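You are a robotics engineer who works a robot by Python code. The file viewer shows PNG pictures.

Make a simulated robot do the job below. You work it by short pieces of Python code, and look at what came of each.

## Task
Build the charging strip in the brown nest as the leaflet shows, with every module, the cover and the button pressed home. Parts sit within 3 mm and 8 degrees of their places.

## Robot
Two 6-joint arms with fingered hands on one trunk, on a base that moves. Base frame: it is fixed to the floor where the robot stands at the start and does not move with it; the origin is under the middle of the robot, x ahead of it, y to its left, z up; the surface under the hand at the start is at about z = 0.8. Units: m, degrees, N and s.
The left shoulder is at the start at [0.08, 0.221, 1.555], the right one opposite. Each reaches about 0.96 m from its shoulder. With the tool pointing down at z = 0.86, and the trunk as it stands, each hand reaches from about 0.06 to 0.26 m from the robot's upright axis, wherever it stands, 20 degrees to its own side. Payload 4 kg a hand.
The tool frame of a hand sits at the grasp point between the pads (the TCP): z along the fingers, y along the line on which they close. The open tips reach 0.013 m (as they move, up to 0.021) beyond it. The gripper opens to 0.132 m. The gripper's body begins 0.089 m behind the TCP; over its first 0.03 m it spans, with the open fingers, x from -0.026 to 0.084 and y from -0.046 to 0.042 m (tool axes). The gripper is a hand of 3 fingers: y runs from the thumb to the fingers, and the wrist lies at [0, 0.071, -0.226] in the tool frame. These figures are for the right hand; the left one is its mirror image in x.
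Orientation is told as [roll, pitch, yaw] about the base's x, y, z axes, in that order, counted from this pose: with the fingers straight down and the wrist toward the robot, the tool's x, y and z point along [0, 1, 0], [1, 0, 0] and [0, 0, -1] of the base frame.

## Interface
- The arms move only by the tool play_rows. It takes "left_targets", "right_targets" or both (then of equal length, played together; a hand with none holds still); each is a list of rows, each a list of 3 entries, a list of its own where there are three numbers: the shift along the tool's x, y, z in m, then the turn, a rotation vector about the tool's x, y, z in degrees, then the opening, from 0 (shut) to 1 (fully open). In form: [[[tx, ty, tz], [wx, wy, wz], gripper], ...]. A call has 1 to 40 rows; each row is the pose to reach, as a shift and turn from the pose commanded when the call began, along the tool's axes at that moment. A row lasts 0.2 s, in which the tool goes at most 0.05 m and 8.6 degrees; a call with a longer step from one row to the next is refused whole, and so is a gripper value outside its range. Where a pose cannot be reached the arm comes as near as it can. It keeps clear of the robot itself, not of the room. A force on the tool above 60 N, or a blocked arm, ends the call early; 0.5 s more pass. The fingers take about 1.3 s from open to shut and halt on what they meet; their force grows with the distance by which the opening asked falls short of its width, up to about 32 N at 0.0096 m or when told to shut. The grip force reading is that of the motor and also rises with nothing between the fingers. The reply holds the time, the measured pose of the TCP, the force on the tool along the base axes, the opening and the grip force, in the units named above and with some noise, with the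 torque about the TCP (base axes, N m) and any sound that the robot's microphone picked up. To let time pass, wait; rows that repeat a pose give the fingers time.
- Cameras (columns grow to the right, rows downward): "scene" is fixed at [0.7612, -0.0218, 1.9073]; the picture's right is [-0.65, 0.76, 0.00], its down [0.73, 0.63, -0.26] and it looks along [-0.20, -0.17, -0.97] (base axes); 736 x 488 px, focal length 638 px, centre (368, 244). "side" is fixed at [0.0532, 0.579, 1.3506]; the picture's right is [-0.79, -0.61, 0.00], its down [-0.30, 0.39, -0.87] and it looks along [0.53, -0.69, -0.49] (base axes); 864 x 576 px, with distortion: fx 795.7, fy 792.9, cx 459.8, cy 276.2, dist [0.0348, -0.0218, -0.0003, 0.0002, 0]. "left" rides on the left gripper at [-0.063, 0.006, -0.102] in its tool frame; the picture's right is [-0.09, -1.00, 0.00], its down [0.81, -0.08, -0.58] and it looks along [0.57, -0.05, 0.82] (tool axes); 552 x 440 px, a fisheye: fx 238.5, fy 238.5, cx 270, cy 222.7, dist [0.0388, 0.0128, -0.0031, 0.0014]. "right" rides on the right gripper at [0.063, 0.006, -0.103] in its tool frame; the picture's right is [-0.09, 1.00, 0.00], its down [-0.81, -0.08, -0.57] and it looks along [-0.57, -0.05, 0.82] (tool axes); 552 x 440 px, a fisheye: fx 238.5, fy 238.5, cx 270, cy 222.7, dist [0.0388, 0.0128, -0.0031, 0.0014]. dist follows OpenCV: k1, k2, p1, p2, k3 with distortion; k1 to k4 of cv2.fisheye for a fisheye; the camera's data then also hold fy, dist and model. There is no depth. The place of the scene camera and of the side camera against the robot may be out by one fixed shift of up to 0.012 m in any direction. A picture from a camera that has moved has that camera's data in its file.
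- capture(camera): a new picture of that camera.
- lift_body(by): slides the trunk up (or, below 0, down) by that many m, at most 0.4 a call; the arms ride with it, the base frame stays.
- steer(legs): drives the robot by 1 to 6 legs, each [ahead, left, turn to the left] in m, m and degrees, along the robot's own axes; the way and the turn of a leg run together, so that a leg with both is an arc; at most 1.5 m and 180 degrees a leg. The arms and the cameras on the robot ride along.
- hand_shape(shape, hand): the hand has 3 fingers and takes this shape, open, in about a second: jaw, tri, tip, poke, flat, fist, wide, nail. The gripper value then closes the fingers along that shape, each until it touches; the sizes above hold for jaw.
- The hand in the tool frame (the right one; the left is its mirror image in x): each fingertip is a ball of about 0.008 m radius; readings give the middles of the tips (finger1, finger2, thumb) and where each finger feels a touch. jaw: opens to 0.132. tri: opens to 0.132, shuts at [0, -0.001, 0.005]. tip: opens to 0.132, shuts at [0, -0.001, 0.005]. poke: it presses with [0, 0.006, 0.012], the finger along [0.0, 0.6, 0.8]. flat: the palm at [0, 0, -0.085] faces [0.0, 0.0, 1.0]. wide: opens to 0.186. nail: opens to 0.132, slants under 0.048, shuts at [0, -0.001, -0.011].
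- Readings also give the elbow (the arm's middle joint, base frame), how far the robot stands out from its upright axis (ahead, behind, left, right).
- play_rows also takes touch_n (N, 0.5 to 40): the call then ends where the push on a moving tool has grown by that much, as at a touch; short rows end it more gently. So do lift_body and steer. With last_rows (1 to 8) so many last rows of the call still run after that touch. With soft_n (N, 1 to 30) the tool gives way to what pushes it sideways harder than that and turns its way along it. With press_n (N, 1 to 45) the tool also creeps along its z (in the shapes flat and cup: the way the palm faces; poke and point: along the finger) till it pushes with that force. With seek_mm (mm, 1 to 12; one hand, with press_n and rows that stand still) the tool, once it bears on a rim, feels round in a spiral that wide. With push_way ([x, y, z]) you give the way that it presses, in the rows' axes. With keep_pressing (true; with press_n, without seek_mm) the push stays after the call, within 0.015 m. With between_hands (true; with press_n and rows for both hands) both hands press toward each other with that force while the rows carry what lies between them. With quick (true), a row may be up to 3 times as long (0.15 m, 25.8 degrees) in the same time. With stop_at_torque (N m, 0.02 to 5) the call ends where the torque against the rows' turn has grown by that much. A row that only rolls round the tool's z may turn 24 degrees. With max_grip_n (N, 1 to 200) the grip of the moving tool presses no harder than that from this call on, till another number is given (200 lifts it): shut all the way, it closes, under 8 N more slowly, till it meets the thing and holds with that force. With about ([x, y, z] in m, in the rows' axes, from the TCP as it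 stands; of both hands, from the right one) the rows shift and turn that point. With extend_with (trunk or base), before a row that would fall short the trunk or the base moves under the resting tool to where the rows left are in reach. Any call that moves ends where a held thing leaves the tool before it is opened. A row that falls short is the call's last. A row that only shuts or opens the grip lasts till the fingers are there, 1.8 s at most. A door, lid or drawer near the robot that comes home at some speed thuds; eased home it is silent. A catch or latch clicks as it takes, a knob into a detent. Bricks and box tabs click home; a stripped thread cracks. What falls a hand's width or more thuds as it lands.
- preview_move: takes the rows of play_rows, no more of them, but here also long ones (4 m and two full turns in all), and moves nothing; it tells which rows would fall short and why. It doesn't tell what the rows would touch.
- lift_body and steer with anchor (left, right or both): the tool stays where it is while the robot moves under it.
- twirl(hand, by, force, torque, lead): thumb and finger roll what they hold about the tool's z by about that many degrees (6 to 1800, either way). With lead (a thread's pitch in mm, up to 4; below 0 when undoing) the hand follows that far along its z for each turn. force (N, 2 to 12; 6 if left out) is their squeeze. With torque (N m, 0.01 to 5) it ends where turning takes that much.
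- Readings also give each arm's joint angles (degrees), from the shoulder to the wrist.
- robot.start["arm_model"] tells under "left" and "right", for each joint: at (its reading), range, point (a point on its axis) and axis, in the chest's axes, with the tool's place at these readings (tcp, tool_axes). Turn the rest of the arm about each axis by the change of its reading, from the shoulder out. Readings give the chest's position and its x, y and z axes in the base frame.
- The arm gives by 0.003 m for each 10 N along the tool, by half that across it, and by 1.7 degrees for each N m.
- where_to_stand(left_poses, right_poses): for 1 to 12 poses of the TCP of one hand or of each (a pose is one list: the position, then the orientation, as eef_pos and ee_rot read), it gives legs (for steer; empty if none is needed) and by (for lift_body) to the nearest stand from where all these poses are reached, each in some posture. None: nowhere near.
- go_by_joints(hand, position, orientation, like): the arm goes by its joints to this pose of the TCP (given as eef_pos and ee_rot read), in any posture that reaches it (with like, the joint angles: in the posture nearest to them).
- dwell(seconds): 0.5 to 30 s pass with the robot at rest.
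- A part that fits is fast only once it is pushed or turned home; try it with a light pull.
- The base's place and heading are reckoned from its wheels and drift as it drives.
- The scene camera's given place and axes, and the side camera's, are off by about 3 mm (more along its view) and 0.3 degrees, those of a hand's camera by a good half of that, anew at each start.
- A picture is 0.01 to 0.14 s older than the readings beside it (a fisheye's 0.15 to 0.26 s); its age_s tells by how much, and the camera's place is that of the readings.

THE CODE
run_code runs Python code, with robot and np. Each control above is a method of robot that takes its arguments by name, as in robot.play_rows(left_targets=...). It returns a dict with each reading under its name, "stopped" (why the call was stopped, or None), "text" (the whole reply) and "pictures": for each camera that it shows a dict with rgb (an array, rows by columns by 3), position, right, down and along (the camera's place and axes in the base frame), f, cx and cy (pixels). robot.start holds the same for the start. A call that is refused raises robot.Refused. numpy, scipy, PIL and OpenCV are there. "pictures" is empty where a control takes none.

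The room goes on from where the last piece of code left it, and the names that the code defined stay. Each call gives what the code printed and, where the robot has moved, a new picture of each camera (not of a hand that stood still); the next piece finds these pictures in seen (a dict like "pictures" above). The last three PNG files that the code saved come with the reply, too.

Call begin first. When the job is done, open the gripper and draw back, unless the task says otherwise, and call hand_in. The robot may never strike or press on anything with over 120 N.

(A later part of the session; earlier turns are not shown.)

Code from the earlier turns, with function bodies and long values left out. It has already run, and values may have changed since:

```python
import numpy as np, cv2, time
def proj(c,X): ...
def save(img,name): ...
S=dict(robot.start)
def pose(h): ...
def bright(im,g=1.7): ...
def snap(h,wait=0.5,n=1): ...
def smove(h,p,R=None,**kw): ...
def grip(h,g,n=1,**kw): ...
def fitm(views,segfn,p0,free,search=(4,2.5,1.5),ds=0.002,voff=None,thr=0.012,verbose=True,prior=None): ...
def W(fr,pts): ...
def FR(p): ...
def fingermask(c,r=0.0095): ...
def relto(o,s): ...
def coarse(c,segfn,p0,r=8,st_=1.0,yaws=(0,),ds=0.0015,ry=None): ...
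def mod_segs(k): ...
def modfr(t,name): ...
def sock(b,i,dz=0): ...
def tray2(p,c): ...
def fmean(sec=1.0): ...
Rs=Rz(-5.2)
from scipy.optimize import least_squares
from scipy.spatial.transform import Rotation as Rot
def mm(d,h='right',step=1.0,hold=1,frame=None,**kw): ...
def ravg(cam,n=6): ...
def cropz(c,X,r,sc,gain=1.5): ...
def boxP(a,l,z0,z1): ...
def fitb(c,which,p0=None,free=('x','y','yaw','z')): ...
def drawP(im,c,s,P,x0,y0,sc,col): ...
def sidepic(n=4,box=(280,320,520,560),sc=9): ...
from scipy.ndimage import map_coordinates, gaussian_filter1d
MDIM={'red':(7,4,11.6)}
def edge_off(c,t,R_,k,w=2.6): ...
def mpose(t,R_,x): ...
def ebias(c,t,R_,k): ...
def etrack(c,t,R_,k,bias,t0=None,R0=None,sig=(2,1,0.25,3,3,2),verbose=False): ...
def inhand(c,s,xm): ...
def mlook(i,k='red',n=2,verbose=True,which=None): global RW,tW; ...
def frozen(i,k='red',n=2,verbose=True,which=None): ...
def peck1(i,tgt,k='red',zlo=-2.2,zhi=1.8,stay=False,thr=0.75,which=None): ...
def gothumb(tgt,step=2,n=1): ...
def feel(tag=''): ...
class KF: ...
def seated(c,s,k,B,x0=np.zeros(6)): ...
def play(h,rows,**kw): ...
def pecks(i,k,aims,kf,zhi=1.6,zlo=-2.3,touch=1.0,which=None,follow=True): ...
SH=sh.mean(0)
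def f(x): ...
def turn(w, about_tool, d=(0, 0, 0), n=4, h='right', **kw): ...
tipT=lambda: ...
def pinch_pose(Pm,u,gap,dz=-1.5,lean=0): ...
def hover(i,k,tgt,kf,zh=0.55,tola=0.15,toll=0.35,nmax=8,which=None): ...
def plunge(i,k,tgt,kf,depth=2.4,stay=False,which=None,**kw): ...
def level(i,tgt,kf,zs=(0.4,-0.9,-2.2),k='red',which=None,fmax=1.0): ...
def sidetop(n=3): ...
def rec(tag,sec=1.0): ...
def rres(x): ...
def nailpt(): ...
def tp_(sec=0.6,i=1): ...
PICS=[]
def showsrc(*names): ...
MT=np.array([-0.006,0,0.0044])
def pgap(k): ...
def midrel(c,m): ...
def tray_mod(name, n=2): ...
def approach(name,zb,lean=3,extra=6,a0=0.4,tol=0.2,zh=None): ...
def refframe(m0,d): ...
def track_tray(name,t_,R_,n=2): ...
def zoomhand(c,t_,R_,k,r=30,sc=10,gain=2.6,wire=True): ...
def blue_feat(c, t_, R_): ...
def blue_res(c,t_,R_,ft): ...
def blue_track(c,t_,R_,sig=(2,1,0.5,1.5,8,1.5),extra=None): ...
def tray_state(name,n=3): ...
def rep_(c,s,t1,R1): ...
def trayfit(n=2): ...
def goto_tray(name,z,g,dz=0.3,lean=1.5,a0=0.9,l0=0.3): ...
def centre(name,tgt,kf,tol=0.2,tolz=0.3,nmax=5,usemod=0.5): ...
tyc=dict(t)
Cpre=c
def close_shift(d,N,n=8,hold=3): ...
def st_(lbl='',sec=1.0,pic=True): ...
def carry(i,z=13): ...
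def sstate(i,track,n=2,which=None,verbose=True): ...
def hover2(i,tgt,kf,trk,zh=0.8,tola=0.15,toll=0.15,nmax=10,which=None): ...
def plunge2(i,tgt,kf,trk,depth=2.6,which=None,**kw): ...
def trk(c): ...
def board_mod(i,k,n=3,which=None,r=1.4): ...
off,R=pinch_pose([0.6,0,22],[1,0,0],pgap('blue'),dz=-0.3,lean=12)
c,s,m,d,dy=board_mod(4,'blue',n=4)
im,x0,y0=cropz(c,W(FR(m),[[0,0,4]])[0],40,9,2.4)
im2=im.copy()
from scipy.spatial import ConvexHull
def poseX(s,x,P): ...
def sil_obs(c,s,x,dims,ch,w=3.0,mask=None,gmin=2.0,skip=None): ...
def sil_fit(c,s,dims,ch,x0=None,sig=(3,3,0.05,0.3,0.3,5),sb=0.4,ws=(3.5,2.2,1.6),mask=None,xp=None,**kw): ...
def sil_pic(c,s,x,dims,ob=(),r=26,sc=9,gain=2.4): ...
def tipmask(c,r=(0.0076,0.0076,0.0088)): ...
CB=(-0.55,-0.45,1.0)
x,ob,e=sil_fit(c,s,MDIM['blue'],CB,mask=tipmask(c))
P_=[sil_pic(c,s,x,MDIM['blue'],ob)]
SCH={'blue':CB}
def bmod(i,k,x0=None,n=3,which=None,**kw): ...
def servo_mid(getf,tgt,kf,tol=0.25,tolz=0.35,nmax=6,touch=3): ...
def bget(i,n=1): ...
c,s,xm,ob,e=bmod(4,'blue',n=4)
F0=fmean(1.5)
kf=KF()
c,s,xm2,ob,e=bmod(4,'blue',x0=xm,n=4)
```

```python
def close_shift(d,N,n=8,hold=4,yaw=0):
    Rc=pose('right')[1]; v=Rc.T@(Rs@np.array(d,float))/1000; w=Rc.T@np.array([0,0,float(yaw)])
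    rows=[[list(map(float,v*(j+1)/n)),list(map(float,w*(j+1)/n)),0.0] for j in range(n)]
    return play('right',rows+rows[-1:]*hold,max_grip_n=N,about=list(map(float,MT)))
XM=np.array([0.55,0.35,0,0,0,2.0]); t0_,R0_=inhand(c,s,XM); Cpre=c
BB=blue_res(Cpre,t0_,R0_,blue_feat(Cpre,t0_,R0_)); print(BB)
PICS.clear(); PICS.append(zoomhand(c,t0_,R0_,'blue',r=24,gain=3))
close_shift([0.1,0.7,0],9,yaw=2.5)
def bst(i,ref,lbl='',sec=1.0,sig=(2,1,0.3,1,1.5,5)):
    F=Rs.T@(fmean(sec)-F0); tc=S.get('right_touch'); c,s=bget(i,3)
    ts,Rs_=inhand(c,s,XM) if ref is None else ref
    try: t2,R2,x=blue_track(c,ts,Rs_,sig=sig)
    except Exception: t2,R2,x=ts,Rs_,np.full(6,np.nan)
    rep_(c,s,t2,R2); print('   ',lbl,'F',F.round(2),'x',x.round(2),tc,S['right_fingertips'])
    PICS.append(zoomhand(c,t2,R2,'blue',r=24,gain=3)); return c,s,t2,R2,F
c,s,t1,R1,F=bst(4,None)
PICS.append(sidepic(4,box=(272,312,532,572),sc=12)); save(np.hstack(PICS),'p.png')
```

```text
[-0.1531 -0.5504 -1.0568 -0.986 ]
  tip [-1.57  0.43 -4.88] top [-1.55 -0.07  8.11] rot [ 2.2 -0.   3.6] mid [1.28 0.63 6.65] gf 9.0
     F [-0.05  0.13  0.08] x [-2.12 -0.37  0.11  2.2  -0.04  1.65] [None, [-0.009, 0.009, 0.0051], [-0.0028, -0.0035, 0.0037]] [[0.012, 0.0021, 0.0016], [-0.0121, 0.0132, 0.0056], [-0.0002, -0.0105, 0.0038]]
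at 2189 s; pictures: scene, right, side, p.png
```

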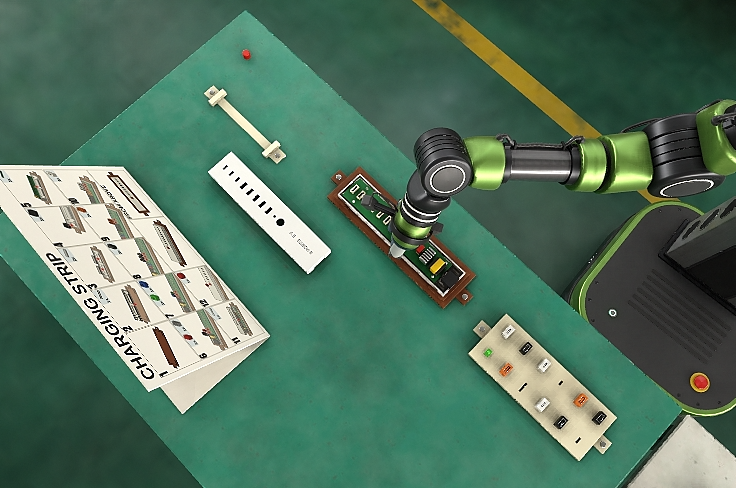

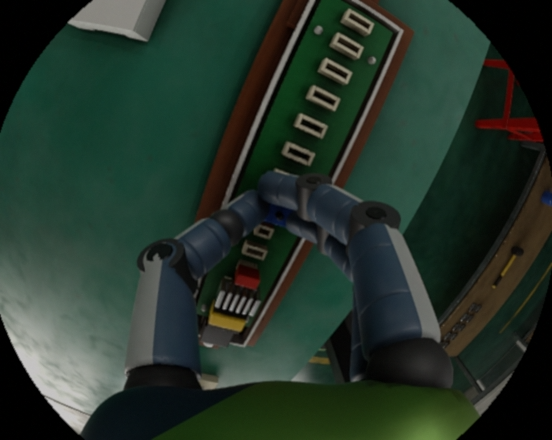

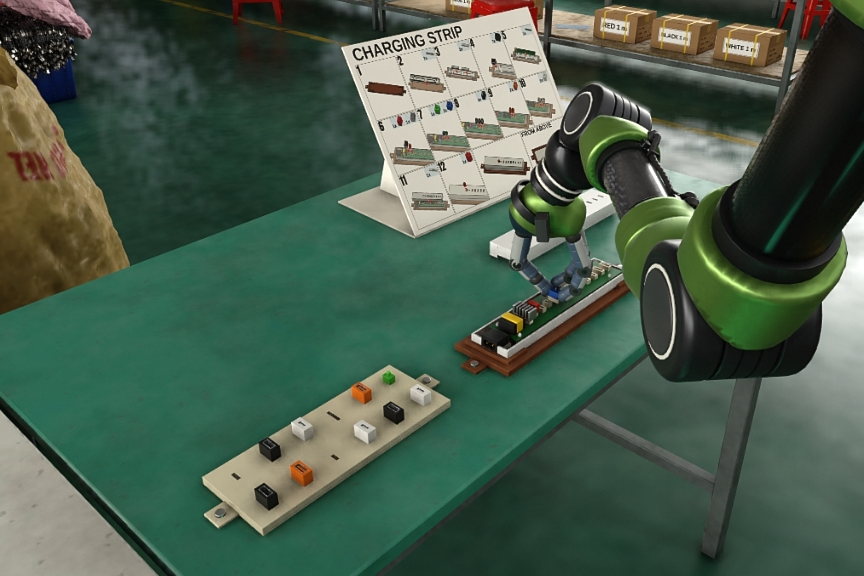

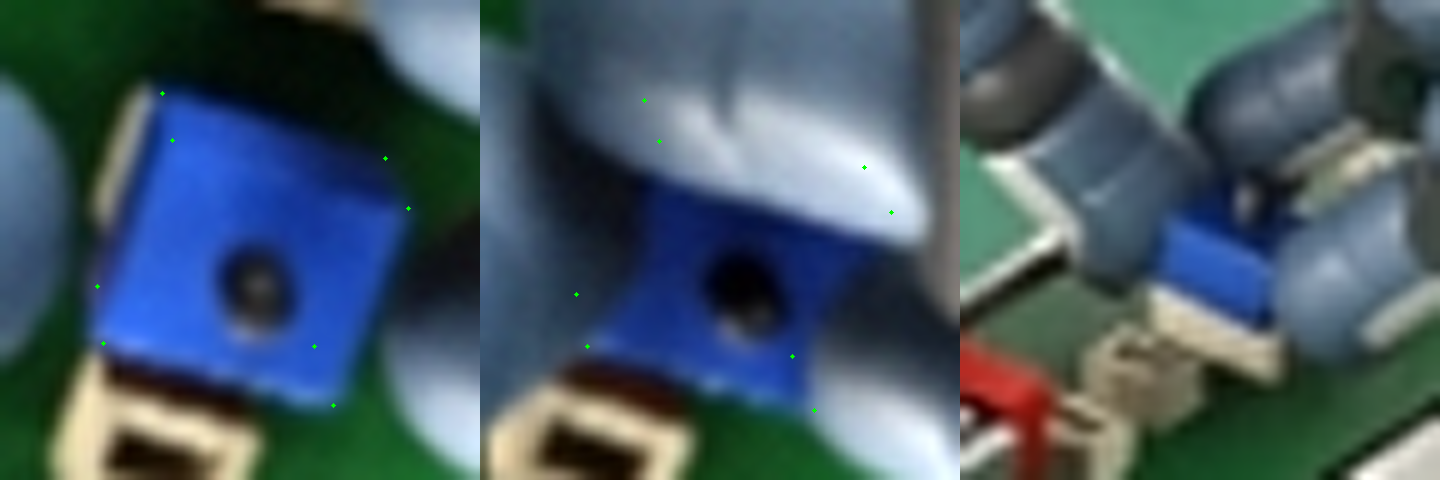

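```python
PICS.clear()
ts,Rs_=inhand(c,s,XM); tW,RW,x=blue_track(c,ts,Rs_,sig=(2,1,0.2,0.6,0.8,5)); rep_(c,s,tW,RW)
mm([0.5,0,8],step=1.0)
c,s,t2,R2,F=bst(4,(tW,RW),'lifted',sig=(1,1,0.3,1,1,3))
c,s,tip,rv,x=sstate(4,trk)
turn([0,0,-rv[2]],tW,n=3)
c,s,tip,rv,x=sstate(4,trk); kf=KF(); kf.obs(tip)
for tg in ([-0.3,0.0],[1.0,0.0],[-1.6,0.0]):
    plunge2(4,tg,kf,trk,tola=0.2,toll=0.25)
c,s,t2,R2,F=bst(4,(tW,RW),'after',sig=(1,1,0.3,1,1,3))
save(np.hstack(PICS),'p.png')
```

```text
tip [-1.58  0.19 -4.93] top [-1.57 -0.05  8.06] rot [1.  0.  3.6] mid [1.28 0.63 6.65] gf 9.0
  tip [-0.08 -0.1   2.59] top [-0.02 -0.14 15.59] rot [ 0.2  0.3 -0.6] mid [ 2.29  0.54 14.22] gf 8.8
    lifted F [-0.14 -0.13 -0.01] x [ 0.54 -0.03 -0.05 -0.76  0.22 -4.21] [None, [-0.0088, 0.0077, 0.0053], [-0.0032, -0.0049, 0.0045]] [[0.012, 0.0021, 0.0016], [-0.0121, 0.0132, 0.0056], [0.0006, -0.011, 0.0035]]
tip [-0.58  0.08  2.63] rot [0.9 0.  3.6] drift [ 0.55 -0.03 -0.04 -0.56  0.22 -4.4 ] gf 8.6 fit 371 0.14
tip [-1.16  0.06  3.16] rot [1.  0.  0.1] drift [ 0.57 -0.03 -0.04 -0.57  0.22 -4.29] gf 8.4 fit 375 0.16
4 hover [-0.22  0.19  0.66] 1 to [-0.48 -0.08 -1.6 ] F [-0.98  0.62  1.24] drift0 [ 0.52 -0.03 -0.04 -0.62  0.17 -3.01] drift [ 0.56  0.01  0.05  1.2   0.07 -1.72] blocked
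4 hover [1.44 0.07 1.29] 9 to [ 0.65  0.18 -1.04] F [-0.48  0.01  1.85] drift0 [ 0.58 -0.03 -0.05 -0.8   0.17 -2.62] drift [ 0.5   0.09  0.    0.22  0.09 -1.96] blocked
4 hover [-1.75  0.83  0.61] 9 to [-1.94  0.3  -1.82] F [-0.32  0.07  0.16] drift0 [ 0.67  0.01 -0.02 -0.16  0.16 -3.14] drift [ 0.68  0.01  0.01  0.49  0.14 -3.2 ] FREE
  tip [-1.08 -0.22  1.69] top [-1.01 -0.45 14.68] rot [ 1.   0.3 -3.9] mid [ 1.21  0.05 13.27] gf 9.0
    after F [-0.2  -0.23  0.38] x [ 0.66 -0.01 -0.01  0.02  0.18 -4.01] [None, [-0.0079, 0.0086, 0.0053], [-0.0023, -0.0046, 0.0041]] [[0.012, 0.0021, 0.0016], [-0.0121, 0.0132, 0.006], [0.0006, -0.011, 0.0035]]
at 2231 s; pictures: scene, right, side, p.png
```

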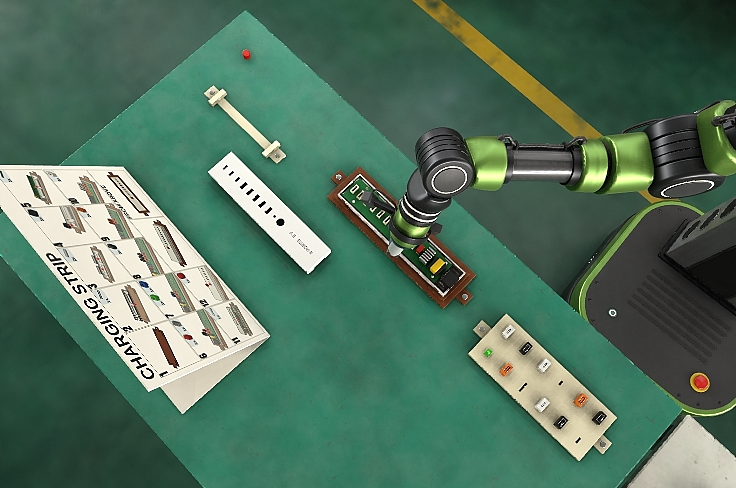

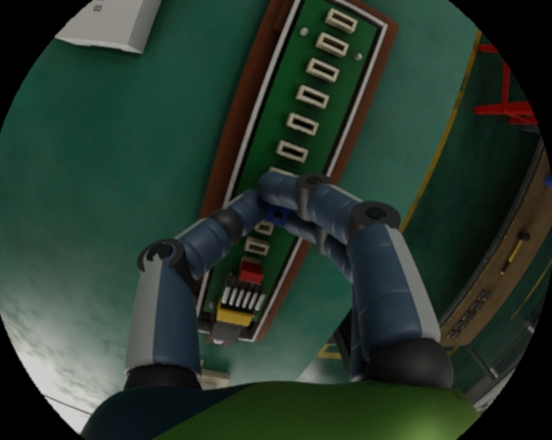

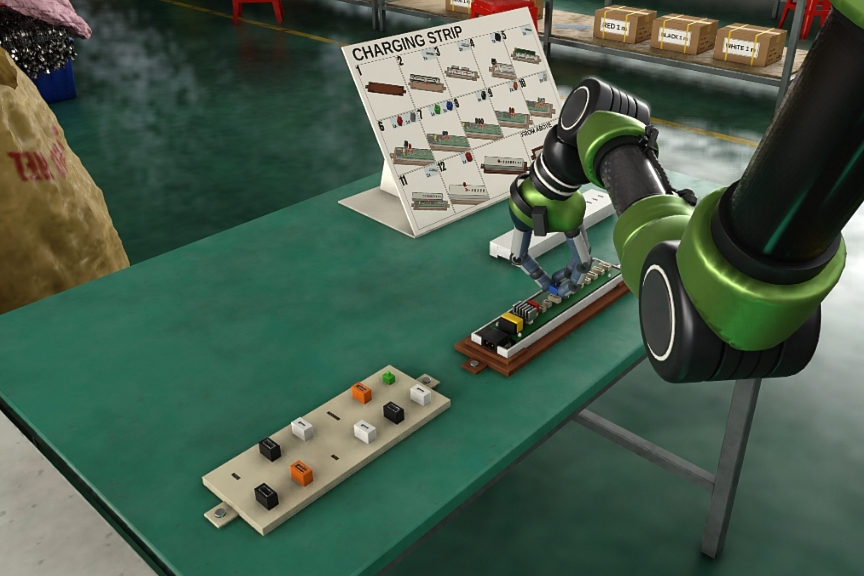

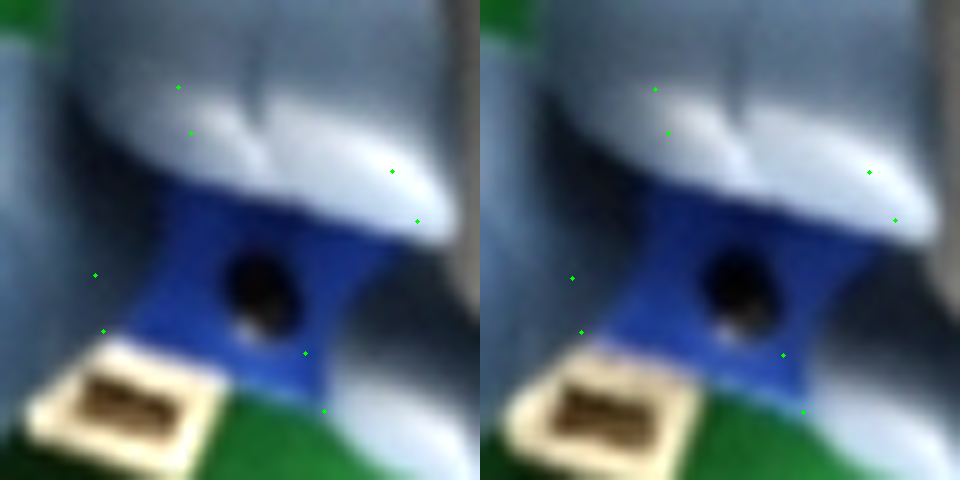

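```python
mm([1,0,6],step=2)
c,s,tip,rv,x=sstate(4,trk,n=4)
sd=ravg('side',12); print(sd.keys()); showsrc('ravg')
def side_wire(sd,c,t_,R_,k,sh,r=16,sc=15,blade=5,wire=True,gain=1.3):
    A,L,H=MDIM[k]; Xw=lambda P: c['tp']+(np.array(P,float)@R_.T/1000+t_)@c['tR'].T
    u=proj(sd,Xw([[0,0,2]]))[0]+sh; x0,y0=int(u[0])-r,int(u[1])-r
    im=np.ascontiguousarray(cv2.resize(bright(sd['rgb'][y0:y0+2*r,x0:x0+2*r],gain),None,fx=sc,fy=sc,interpolation=cv2.INTER_CUBIC))
    if wire:
        for P,col in ((boxP(A,L,0,H),(255,255,0)),(boxP(blade,1.3,-5,0),(255,0,0))):
            uv=(proj(sd,Xw(P))+sh-[x0,y0]+0.5)*sc
            for i,j in ((0,1),(1,2),(2,3),(3,0),(4,5),(5,6),(6,7),(7,4),(0,4),(1,5),(2,6),(3,7)): cv2.line(im,tuple(int(a) for a in uv[i]),tuple(int(a) for a in uv[j]),col,1)
    return im
print(SH)
ims=[side_wire(sd,c,tW,RW,'blue',np.array([-1,-9.4]),wire=False)]
for ro in (0,-8):
    t_,R_=mpose(tW,RW,np.array([0.6,0,0,0,ro,-4 if ro==0 else -7.5])); ims.append(side_wire(sd,c,t_,R_,'blue',np.array([-1,-9.4])))
save(np.hstack(ims),'p.png')
```

```text
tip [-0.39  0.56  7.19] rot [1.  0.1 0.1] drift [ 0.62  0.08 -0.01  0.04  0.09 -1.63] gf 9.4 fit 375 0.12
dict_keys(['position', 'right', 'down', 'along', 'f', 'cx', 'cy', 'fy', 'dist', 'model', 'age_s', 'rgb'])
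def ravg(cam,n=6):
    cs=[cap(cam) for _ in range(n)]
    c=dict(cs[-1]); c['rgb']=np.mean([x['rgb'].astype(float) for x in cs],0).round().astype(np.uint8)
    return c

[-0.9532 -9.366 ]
at 2233 s; pictures: scene, right, side, p.png
```

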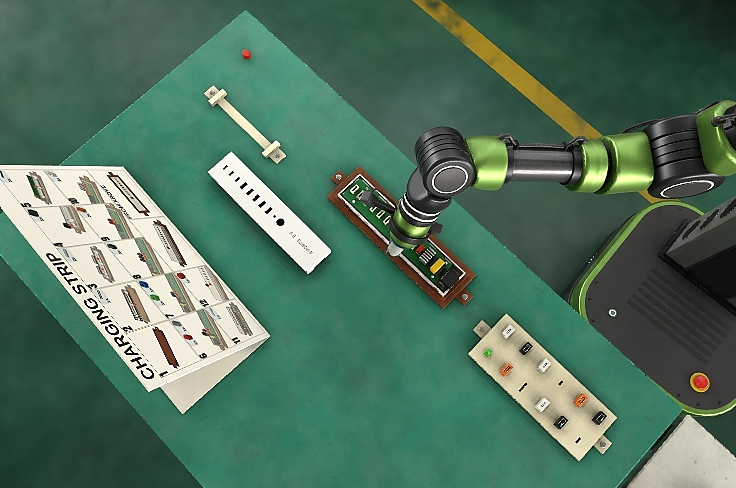

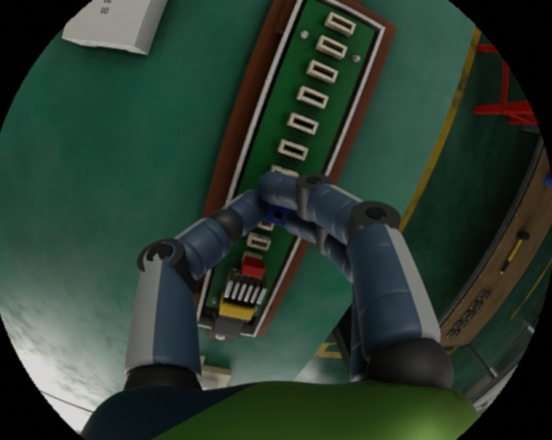

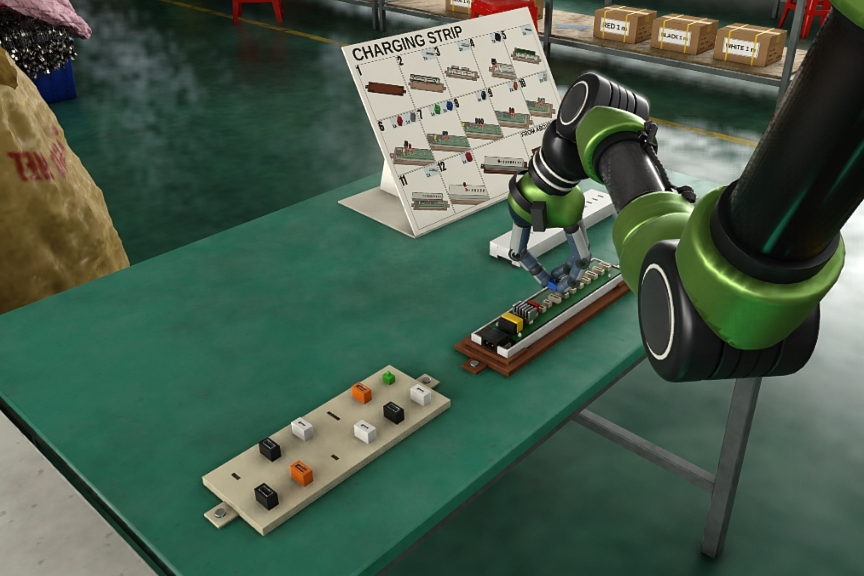

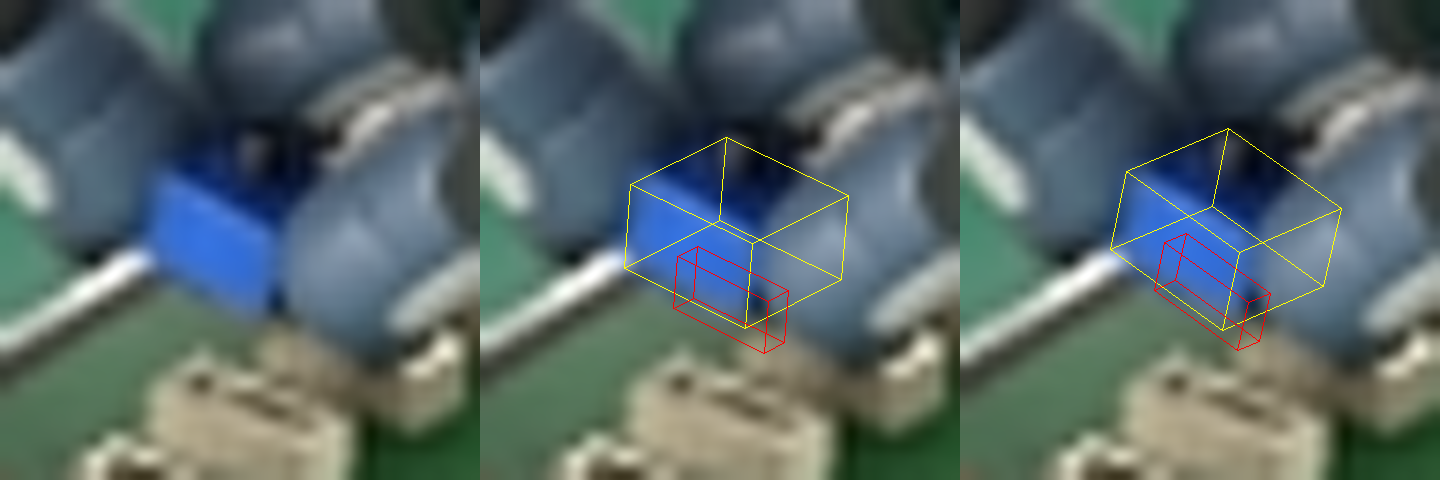

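```python
tW,RW=mpose(tW,RW,np.array([0.55,0,0,0,-3,-4.0]))
def square(i,trk,tol=0.5):
    c,s,tip,rv,x=sstate(i,trk,verbose=False)
    if np.abs(rv).max()>tol: turn(-rv,tW+RW@np.array([0,0,-0.005]),n=3)
    return sstate(i,trk)
c,s,tip,rv,x=square(4,trk); kf=KF(); kf.obs(tip)
def hover2(i,tgt,kf,trk,zh=0.8,tola=0.15,toll=0.15,nmax=10,which=None):
    for it in range(nmax):
        c,s,tip,rv,x=sstate(i,trk,n=1,which=which,verbose=False); kf.obs(tip)
        if abs(tip[0]-tgt[0])<tola and abs(tip[1]-tgt[1])<toll and abs(tip[2]-zh)<0.6: break
        if it<nmax-1: kf.go(np.r_[tgt,zh]+np.random.uniform(-0.12,0.12,3),q=0.15,step=3)
    return c,s,tip,x,it
for tg in ([0.0,0.1],[1.2,0.1],[-1.3,0.1]):
    plunge2(4,tg,kf,trk,tola=0.3,toll=0.25,nmax=6,depth=3.0)
```

```text
tip [0.44 0.62 7.83] rot [-0.3 -0.6  0.1] drift [ 0.18  0.02  0.    0.1   0.01 -0.1 ] gf 8.7 fit 399 0.14
4 hover [ 0.19 -0.02  0.44] 1 to [ 0.6  -0.37 -1.41] F [-0.08  0.31  1.31] drift0 [ 0.11  0.03 -0.03 -0.52  0.05 -1.  ] drift [0.21 0.19 0.02 0.36 0.   0.13] blocked
4 hover [1.02 0.2  1.16] 5 to [ 0.84 -0.27 -1.35] F [-0.39  0.25  0.79] drift0 [ 0.24  0.04 -0.02 -0.3   0.05 -1.06] drift [ 0.13  0.14  0.01  0.18 -0.05  1.4 ] FREE
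4 hover [-1.26  0.12  0.63] 4 to [-1.03 -0.14 -1.49] F [0.02 0.43 1.  ] drift0 [ 0.18  0.05 -0.03 -0.44  0.07 -1.36] drift [ 0.23  0.2   0.03  0.55  0.04 -0.73] blocked
at 2254 s; pictures: scene, right, side
```

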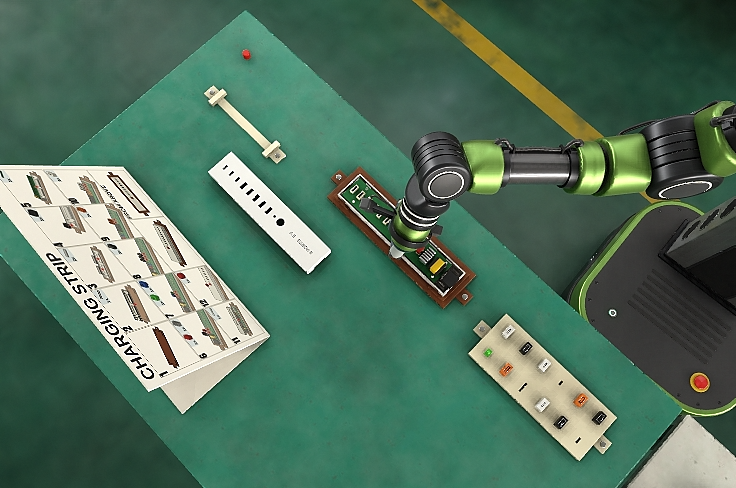

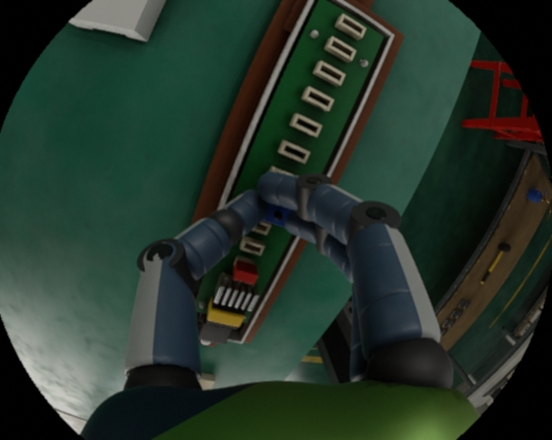

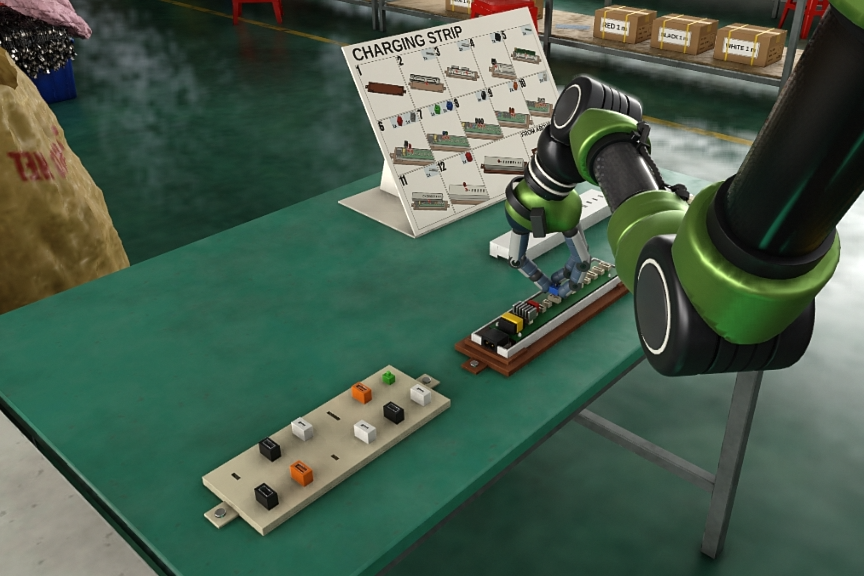

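```python
def profile(i,tgt,zs,trk,fmax=2.5,up=3.0,**kw):
    c,s,tip0,x0,it=hover2(i,tgt,kf,trk,zh=1.2,tola=0.3,toll=0.25,nmax=6,**kw); print('hover',tip0.round(2),x0.round(2))
    for z in zs:
        kf.go(np.r_[tgt,z],step=3); F=Rs.T@(fmean(0.8)-F0); tc=S.get('right_touch'); c,s,tip,rv,x=sstate(i,trk,n=1,verbose=False)
        print('   cmd',z,'tip',tip.round(2),'F',F.round(2),'drift',x.round(2),'f1',None if not tc else tc[0])
        if F[2]>fmax: break
    kf.go(np.r_[tgt,up],step=3,hold=0)
F0=fmean(1.5)
profile(4,[0,2.4],[0,-1,-2,-3],trk)
profile(4,[0,0.25],[-1,-2.2,-3.4,-4.6],trk)
```

```text
hover [0.35 2.3  0.87] [ 0.27  0.06  0.    0.22 -0.02  0.85]
   cmd 0 tip [-0.4   2.56 -0.09] F [ 0.47 -0.05  0.23] drift [ 0.25  0.05  0.01  0.35 -0.01  0.57] f1 None
   cmd -1 tip [-0.16  3.16 -0.88] F [ 0.26 -0.21  0.9 ] drift [ 0.1   0.33 -0.02 -0.62 -0.12  2.6 ] f1 None
   cmd -2 tip [-0.02  2.74 -1.2 ] F [-0.15  0.06  2.82] drift [ 0.08  0.32 -0.01 -0.31 -0.06  1.39] f1 None
hover [-0.13 -0.02  1.05] [ 0.22  0.08 -0.03 -0.44  0.03 -0.45]
   cmd -1 tip [ 0.04  0.85 -0.65] F [-0.01  0.12 -0.17] drift [ 0.29  0.05 -0.01 -0.06  0.02 -0.29] f1 None
   cmd -2.2 tip [-0.29  0.43 -2.02] F [ 0.26  0.05 -0.09] drift [ 0.23  0.09 -0.    0.04 -0.    0.22] f1 None
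   cmd -3.4 tip [ 0.03 -0.12 -3.43] F [ 0.62  0.14 -0.03] drift [ 0.29  0.12  0.07  1.36 -0.07  2.62] f1 None
   cmd -4.6 tip [-0.42  0.54 -4.44] F [ 0.38  0.24 -0.04] drift [ 0.28  0.15  0.03  0.66 -0.06  1.86] f1 None
at 2282 s; pictures: scene, side
```

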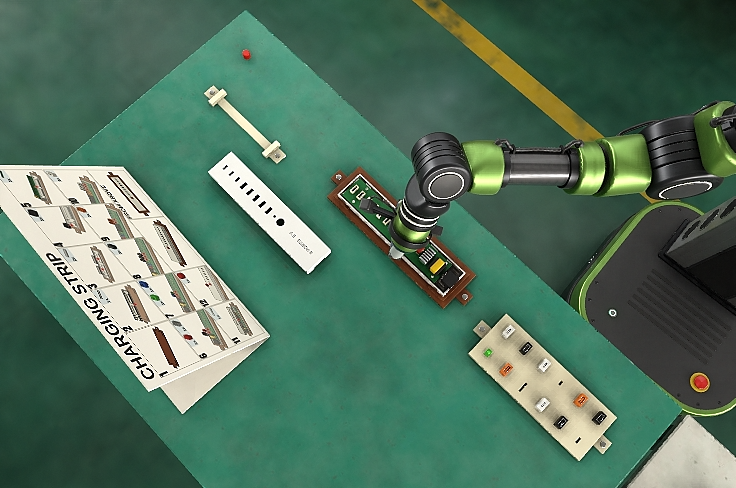

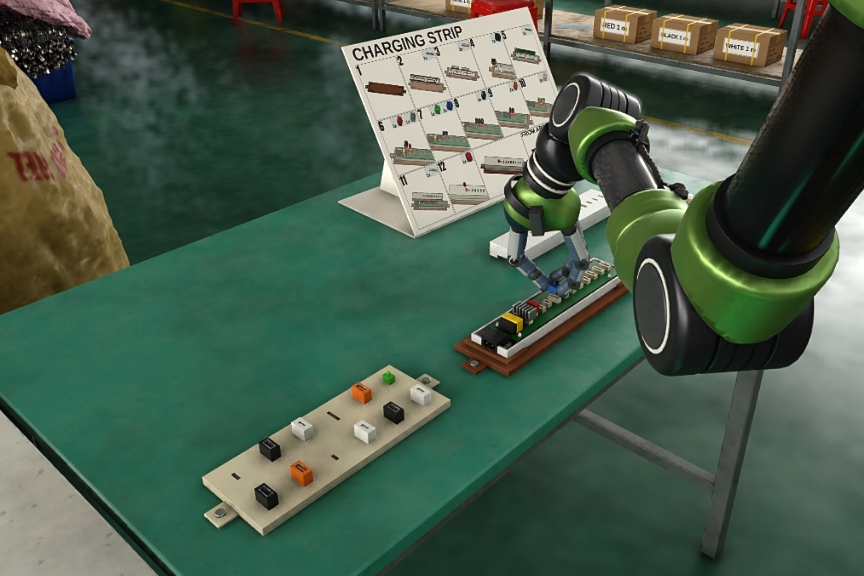

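```python
for tg in ([1.3,0.5],[-1.3,0.5],[1.9,0.5],[-1.9,0.5]):
    plunge2(4,tg,kf,trk,tola=0.3,toll=0.25,nmax=7,depth=2.9,zh=0.3)
```

```text
4 hover [1.43 0.57 0.4 ] 5 to [ 0.56  0.8  -1.76] F [-0.44  0.27  1.04] drift0 [ 0.26  0.02 -0.04 -0.75  0.04 -0.64] drift [ 0.1   0.13 -0.03 -0.56  0.    0.06] blocked
4 hover [-1.27  0.5   0.16] 1 to [-1.1   0.03 -2.34] F [ 0.13  0.   -0.22] drift0 [ 0.26  0.06 -0.03 -0.53  0.03 -0.48] drift [ 0.29  0.08  0.01  0.37 -0.03  1.2 ] FREE
4 hover [1.82 0.12 0.5 ] 6 to [ 1.37  0.52 -1.23] F [0.45 0.2  2.49] drift0 [ 0.29  0.01 -0.03 -0.52  0.03 -0.44] drift [-0.03  0.32 -0.03 -0.8   0.   -0.11] blocked
4 hover [-1.91  0.34 -0.07] 1 to [-1.75 -0.09 -2.7 ] F [0.24 0.24 0.03] drift0 [ 0.28  0.06 -0.02 -0.28  0.02 -0.17] drift [ 0.31  0.11  0.04  0.89 -0.04  1.66] FREE
at 2308 s; pictures: scene, side
```

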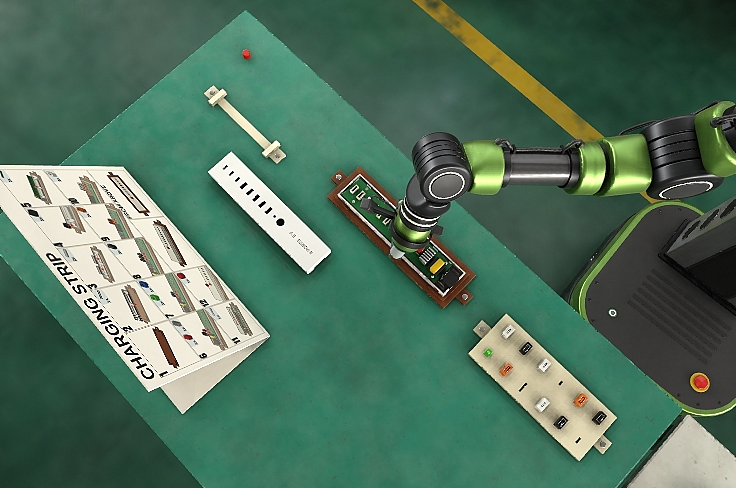

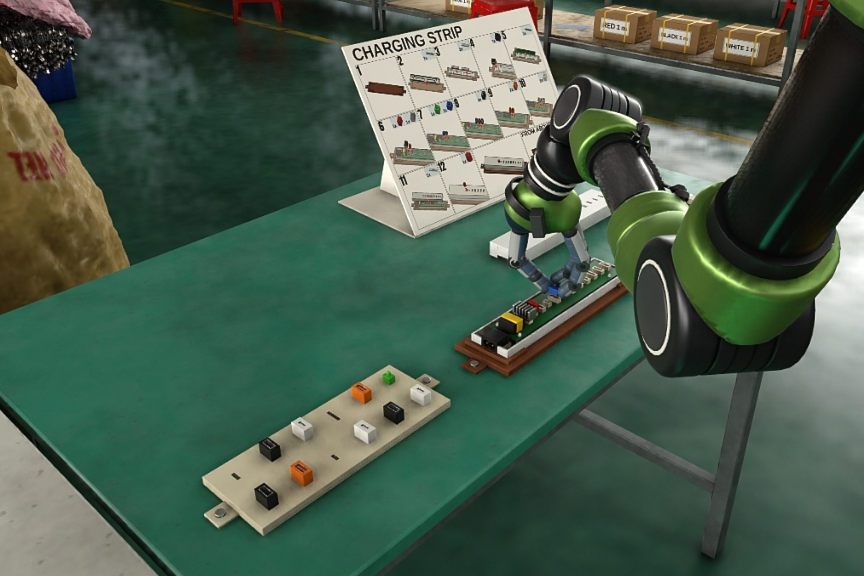

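```python
for tg in ([-2.4,0.4],[-2.9,0.4]):
    ok,tp2=plunge2(4,tg,kf,trk,tola=0.25,toll=0.3,nmax=7,depth=2.9,zh=0.3)
    if not ok: break
mm([0,0,4],step=2); mm([0,31,0],step=5,touch_n=3)
c,s,tip,rv,x=sstate(2,trk,n=3); kf=KF(); kf.obs(tip)
save(np.hstack([zoomhand(c,tW,RW,'blue',r=24,gain=3),sidepic(4,box=(280,320,522,562),sc=12)]),'p.png')
```

```text
4 hover [-2.22  0.6   0.77] 0 to [-1.77  0.97 -1.8 ] F [ 0.2  -0.11 -0.47] drift0 [ 0.27  0.08 -0.01 -0.09  0.02 -0.24] drift [ 0.19  0.18 -0.05 -1.06 -0.    0.2 ] FREE
4 hover [-2.88  0.19  0.91] 6 to [-3.22  0.56 -0.81] F [0.96 0.17 2.27] drift0 [ 0.26  0.06 -0.01 -0.08 -0.01  0.44] drift [ 0.18  0.31 -0.02 -0.55  0.    0.02] blocked
tip [-2.92  0.5   5.73] rot [-0.2 -0.5  0. ] drift [ 0.29  0.22  0.05  0.95 -0.13  3.7 ] gf 9.4 fit 423 0.16
at 2323 s; pictures: scene, right, side, p.png
```

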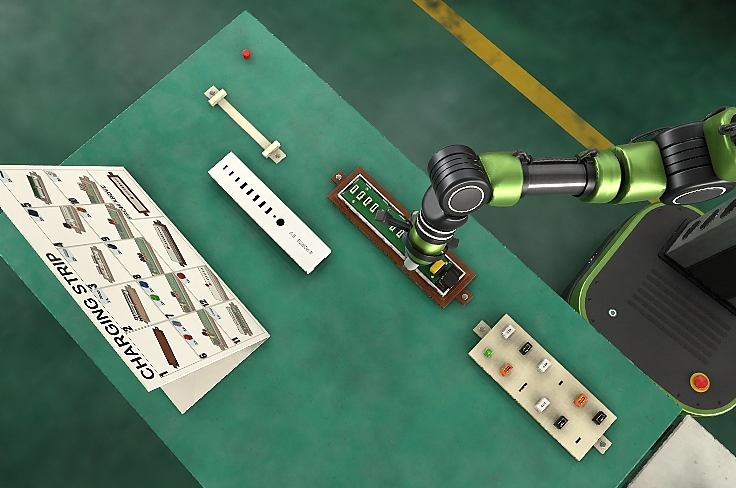

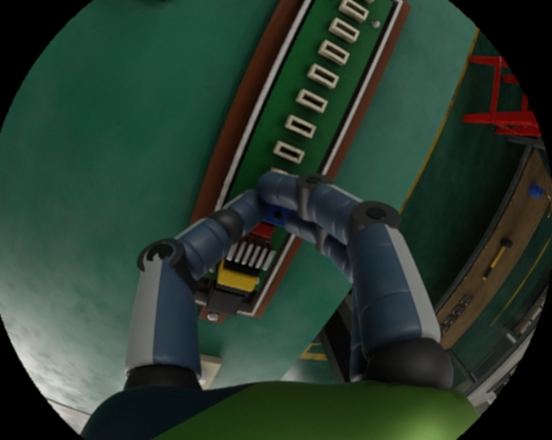

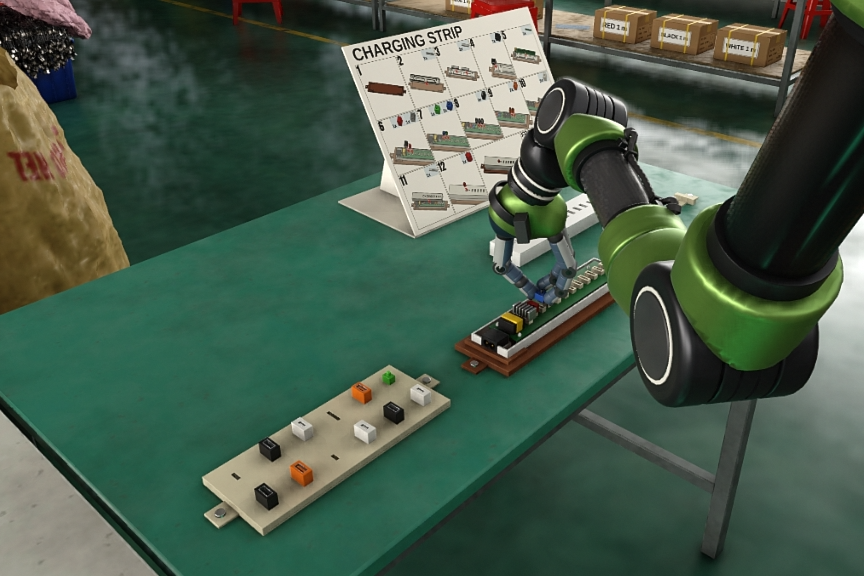

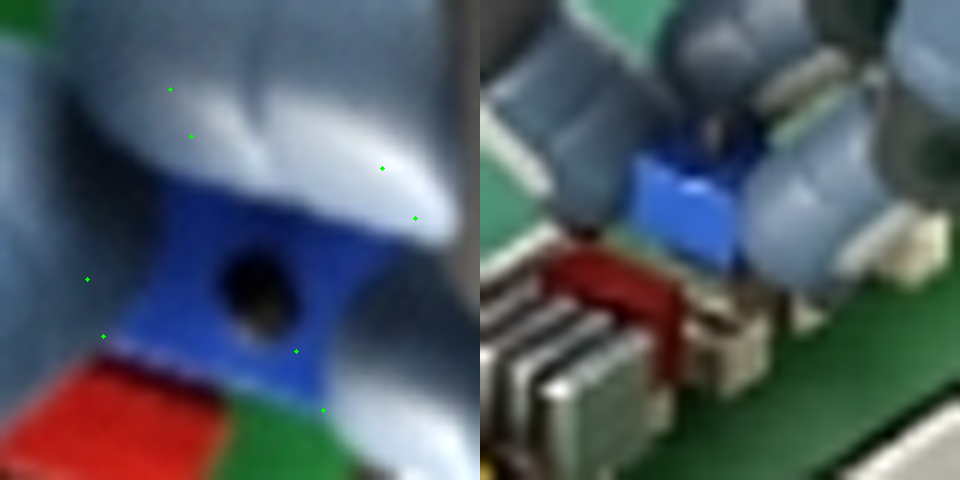

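```python
PICS.clear(); F0=fmean(1.5)
def push(i,tgt,trk,steps,fmax=10.5,zseat=-5.2,pic=None):
    for dz_ in steps:
        mm([0,0,-dz_],step=1.0); kf.m[2]-=dz_
        F=Rs.T@(fmean(0.7)-F0); tc=S.get('right_touch'); c,s,tip,rv,x=sstate(i,trk,n=2,verbose=False)
        print('   tip',tip.round(2),'F',F.round(2),'drift',x.round(2),'gf',S['right_grasp_force'],tc)
        if pic: PICS.append(pic(c))
        if F[2]>fmax or tip[2]<zseat or np.abs(F[:2]).max()>3: break
    return tip,F
picb=lambda c: np.vstack([zoomhand(c,tW,RW,'blue',r=18,gain=3),sidepic(2,box=(286,316,526,556),sc=12)])
c,s,tip,x,it=hover2(2,[-0.85,0.45],kf,trk,zh=2.2,tola=0.2,toll=0.2,nmax=10); print(tip,it,kf.m)
tip,F=push(2,None,trk,[2.0,1.5,1.5,1.5],pic=picb)
save(np.hstack(PICS),'p.png')
```

```text
[-0.6329  0.4519  1.8071] 9 [-0.7222  0.3843  2.0331]
   tip [-0.43  0.14  0.51] F [-0.12  0.29  0.82] drift [ 0.3   0.18  0.07  1.32 -0.04  1.44] gf 9.5 [None, [-0.0098, 0.0084, 0.0058], [-0.0023, -0.0044, 0.0032]]
   tip [-0.55  0.18 -0.91] F [0.17 0.16 2.25] drift [ 0.15  0.31  0.05  0.87 -0.03  1.04] gf 9.1 [None, [-0.0097, 0.0078, 0.0045], [-0.0033, -0.0049, 0.0047]]
   tip [-0.77  0.84 -1.72] F [0.25 0.37 3.88] drift [ 0.05  0.65 -0.   -0.38 -0.02  0.55] gf 8.9 [None, [-0.0092, 0.0082, 0.0046], [-0.0028, -0.0048, 0.004]]
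   tip [-0.54  0.78 -2.26] F [-0.61  0.35  4.77] drift [-0.02  0.72  0.01 -0.32 -0.05  1.1 ] gf 9.4 [None, [-0.0095, 0.0082, 0.0045], [-0.0029, -0.0053, 0.0041]]
at 2342 s; pictures: scene, right, side, p.png
```

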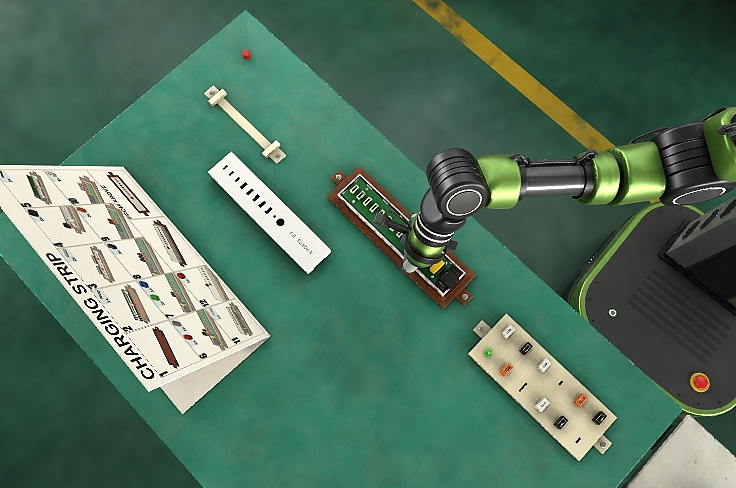

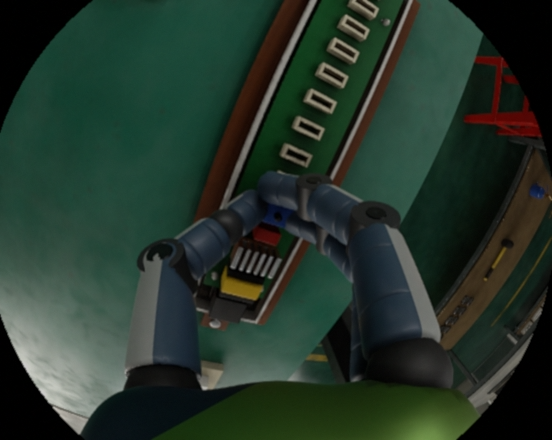

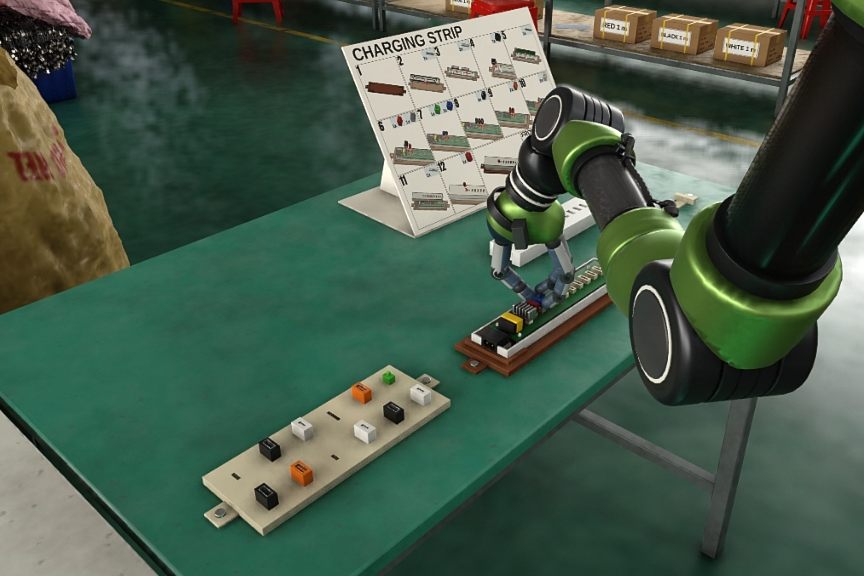

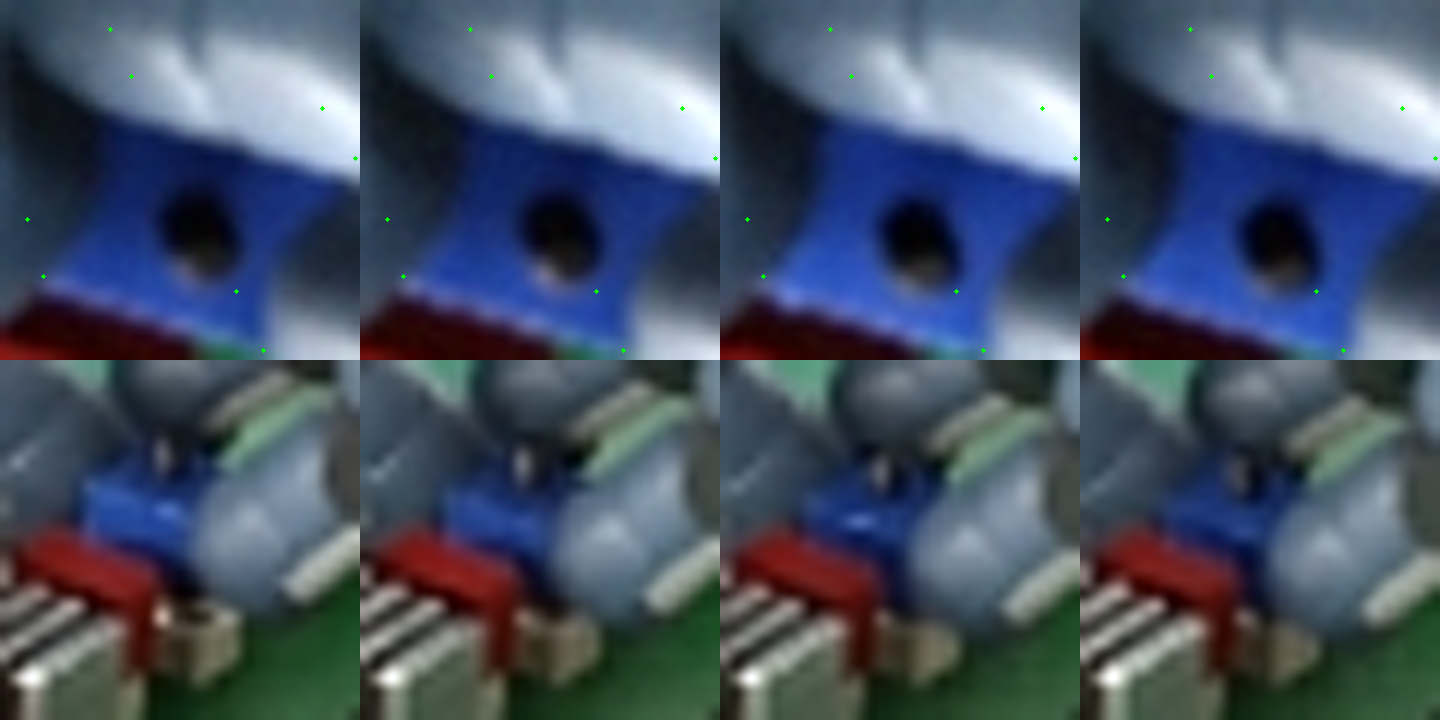

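```python
PICS.clear()
tip,F=push(2,None,trk,[1.5,1.5,1.5,1.2],pic=picb,zseat=-6.3,fmax=10.5)
save(np.hstack(PICS),'p.png')
```

```text
tip [-0.64  0.4  -3.3 ] F [0.21 0.38 5.81] drift [-0.1   0.73  0.07  0.8  -0.03  0.79] gf 9.0 [None, [-0.009, 0.0083, 0.0045], [-0.0023, -0.0048, 0.0044]]
   tip [-0.55  1.19 -4.37] F [0.09 0.32 7.23] drift [-0.35  1.13 -0.02 -1.43 -0.01  0.02] gf 8.5 [None, [-0.0097, 0.0077, 0.0045], [-0.0035, -0.0046, 0.0042]]
   tip [-0.47  0.75 -4.86] F [-0.03  0.87  8.64] drift [-0.39  1.08  0.03 -0.27 -0.04  0.67] gf 9.0 [None, [-0.0089, 0.0075, 0.0046], [-0.0025, -0.0043, 0.004]]
   tip [-0.57  1.31 -5.98] F [ 0.16  0.36 10.05] drift [-0.84  1.3  -0.02 -1.82 -0.06  0.88] gf 9.2 [None, [-0.0094, 0.0072, 0.0055], [-0.0033, -0.0051, 0.0035]]
at 2350 s; pictures: scene, right, side, p.png
```

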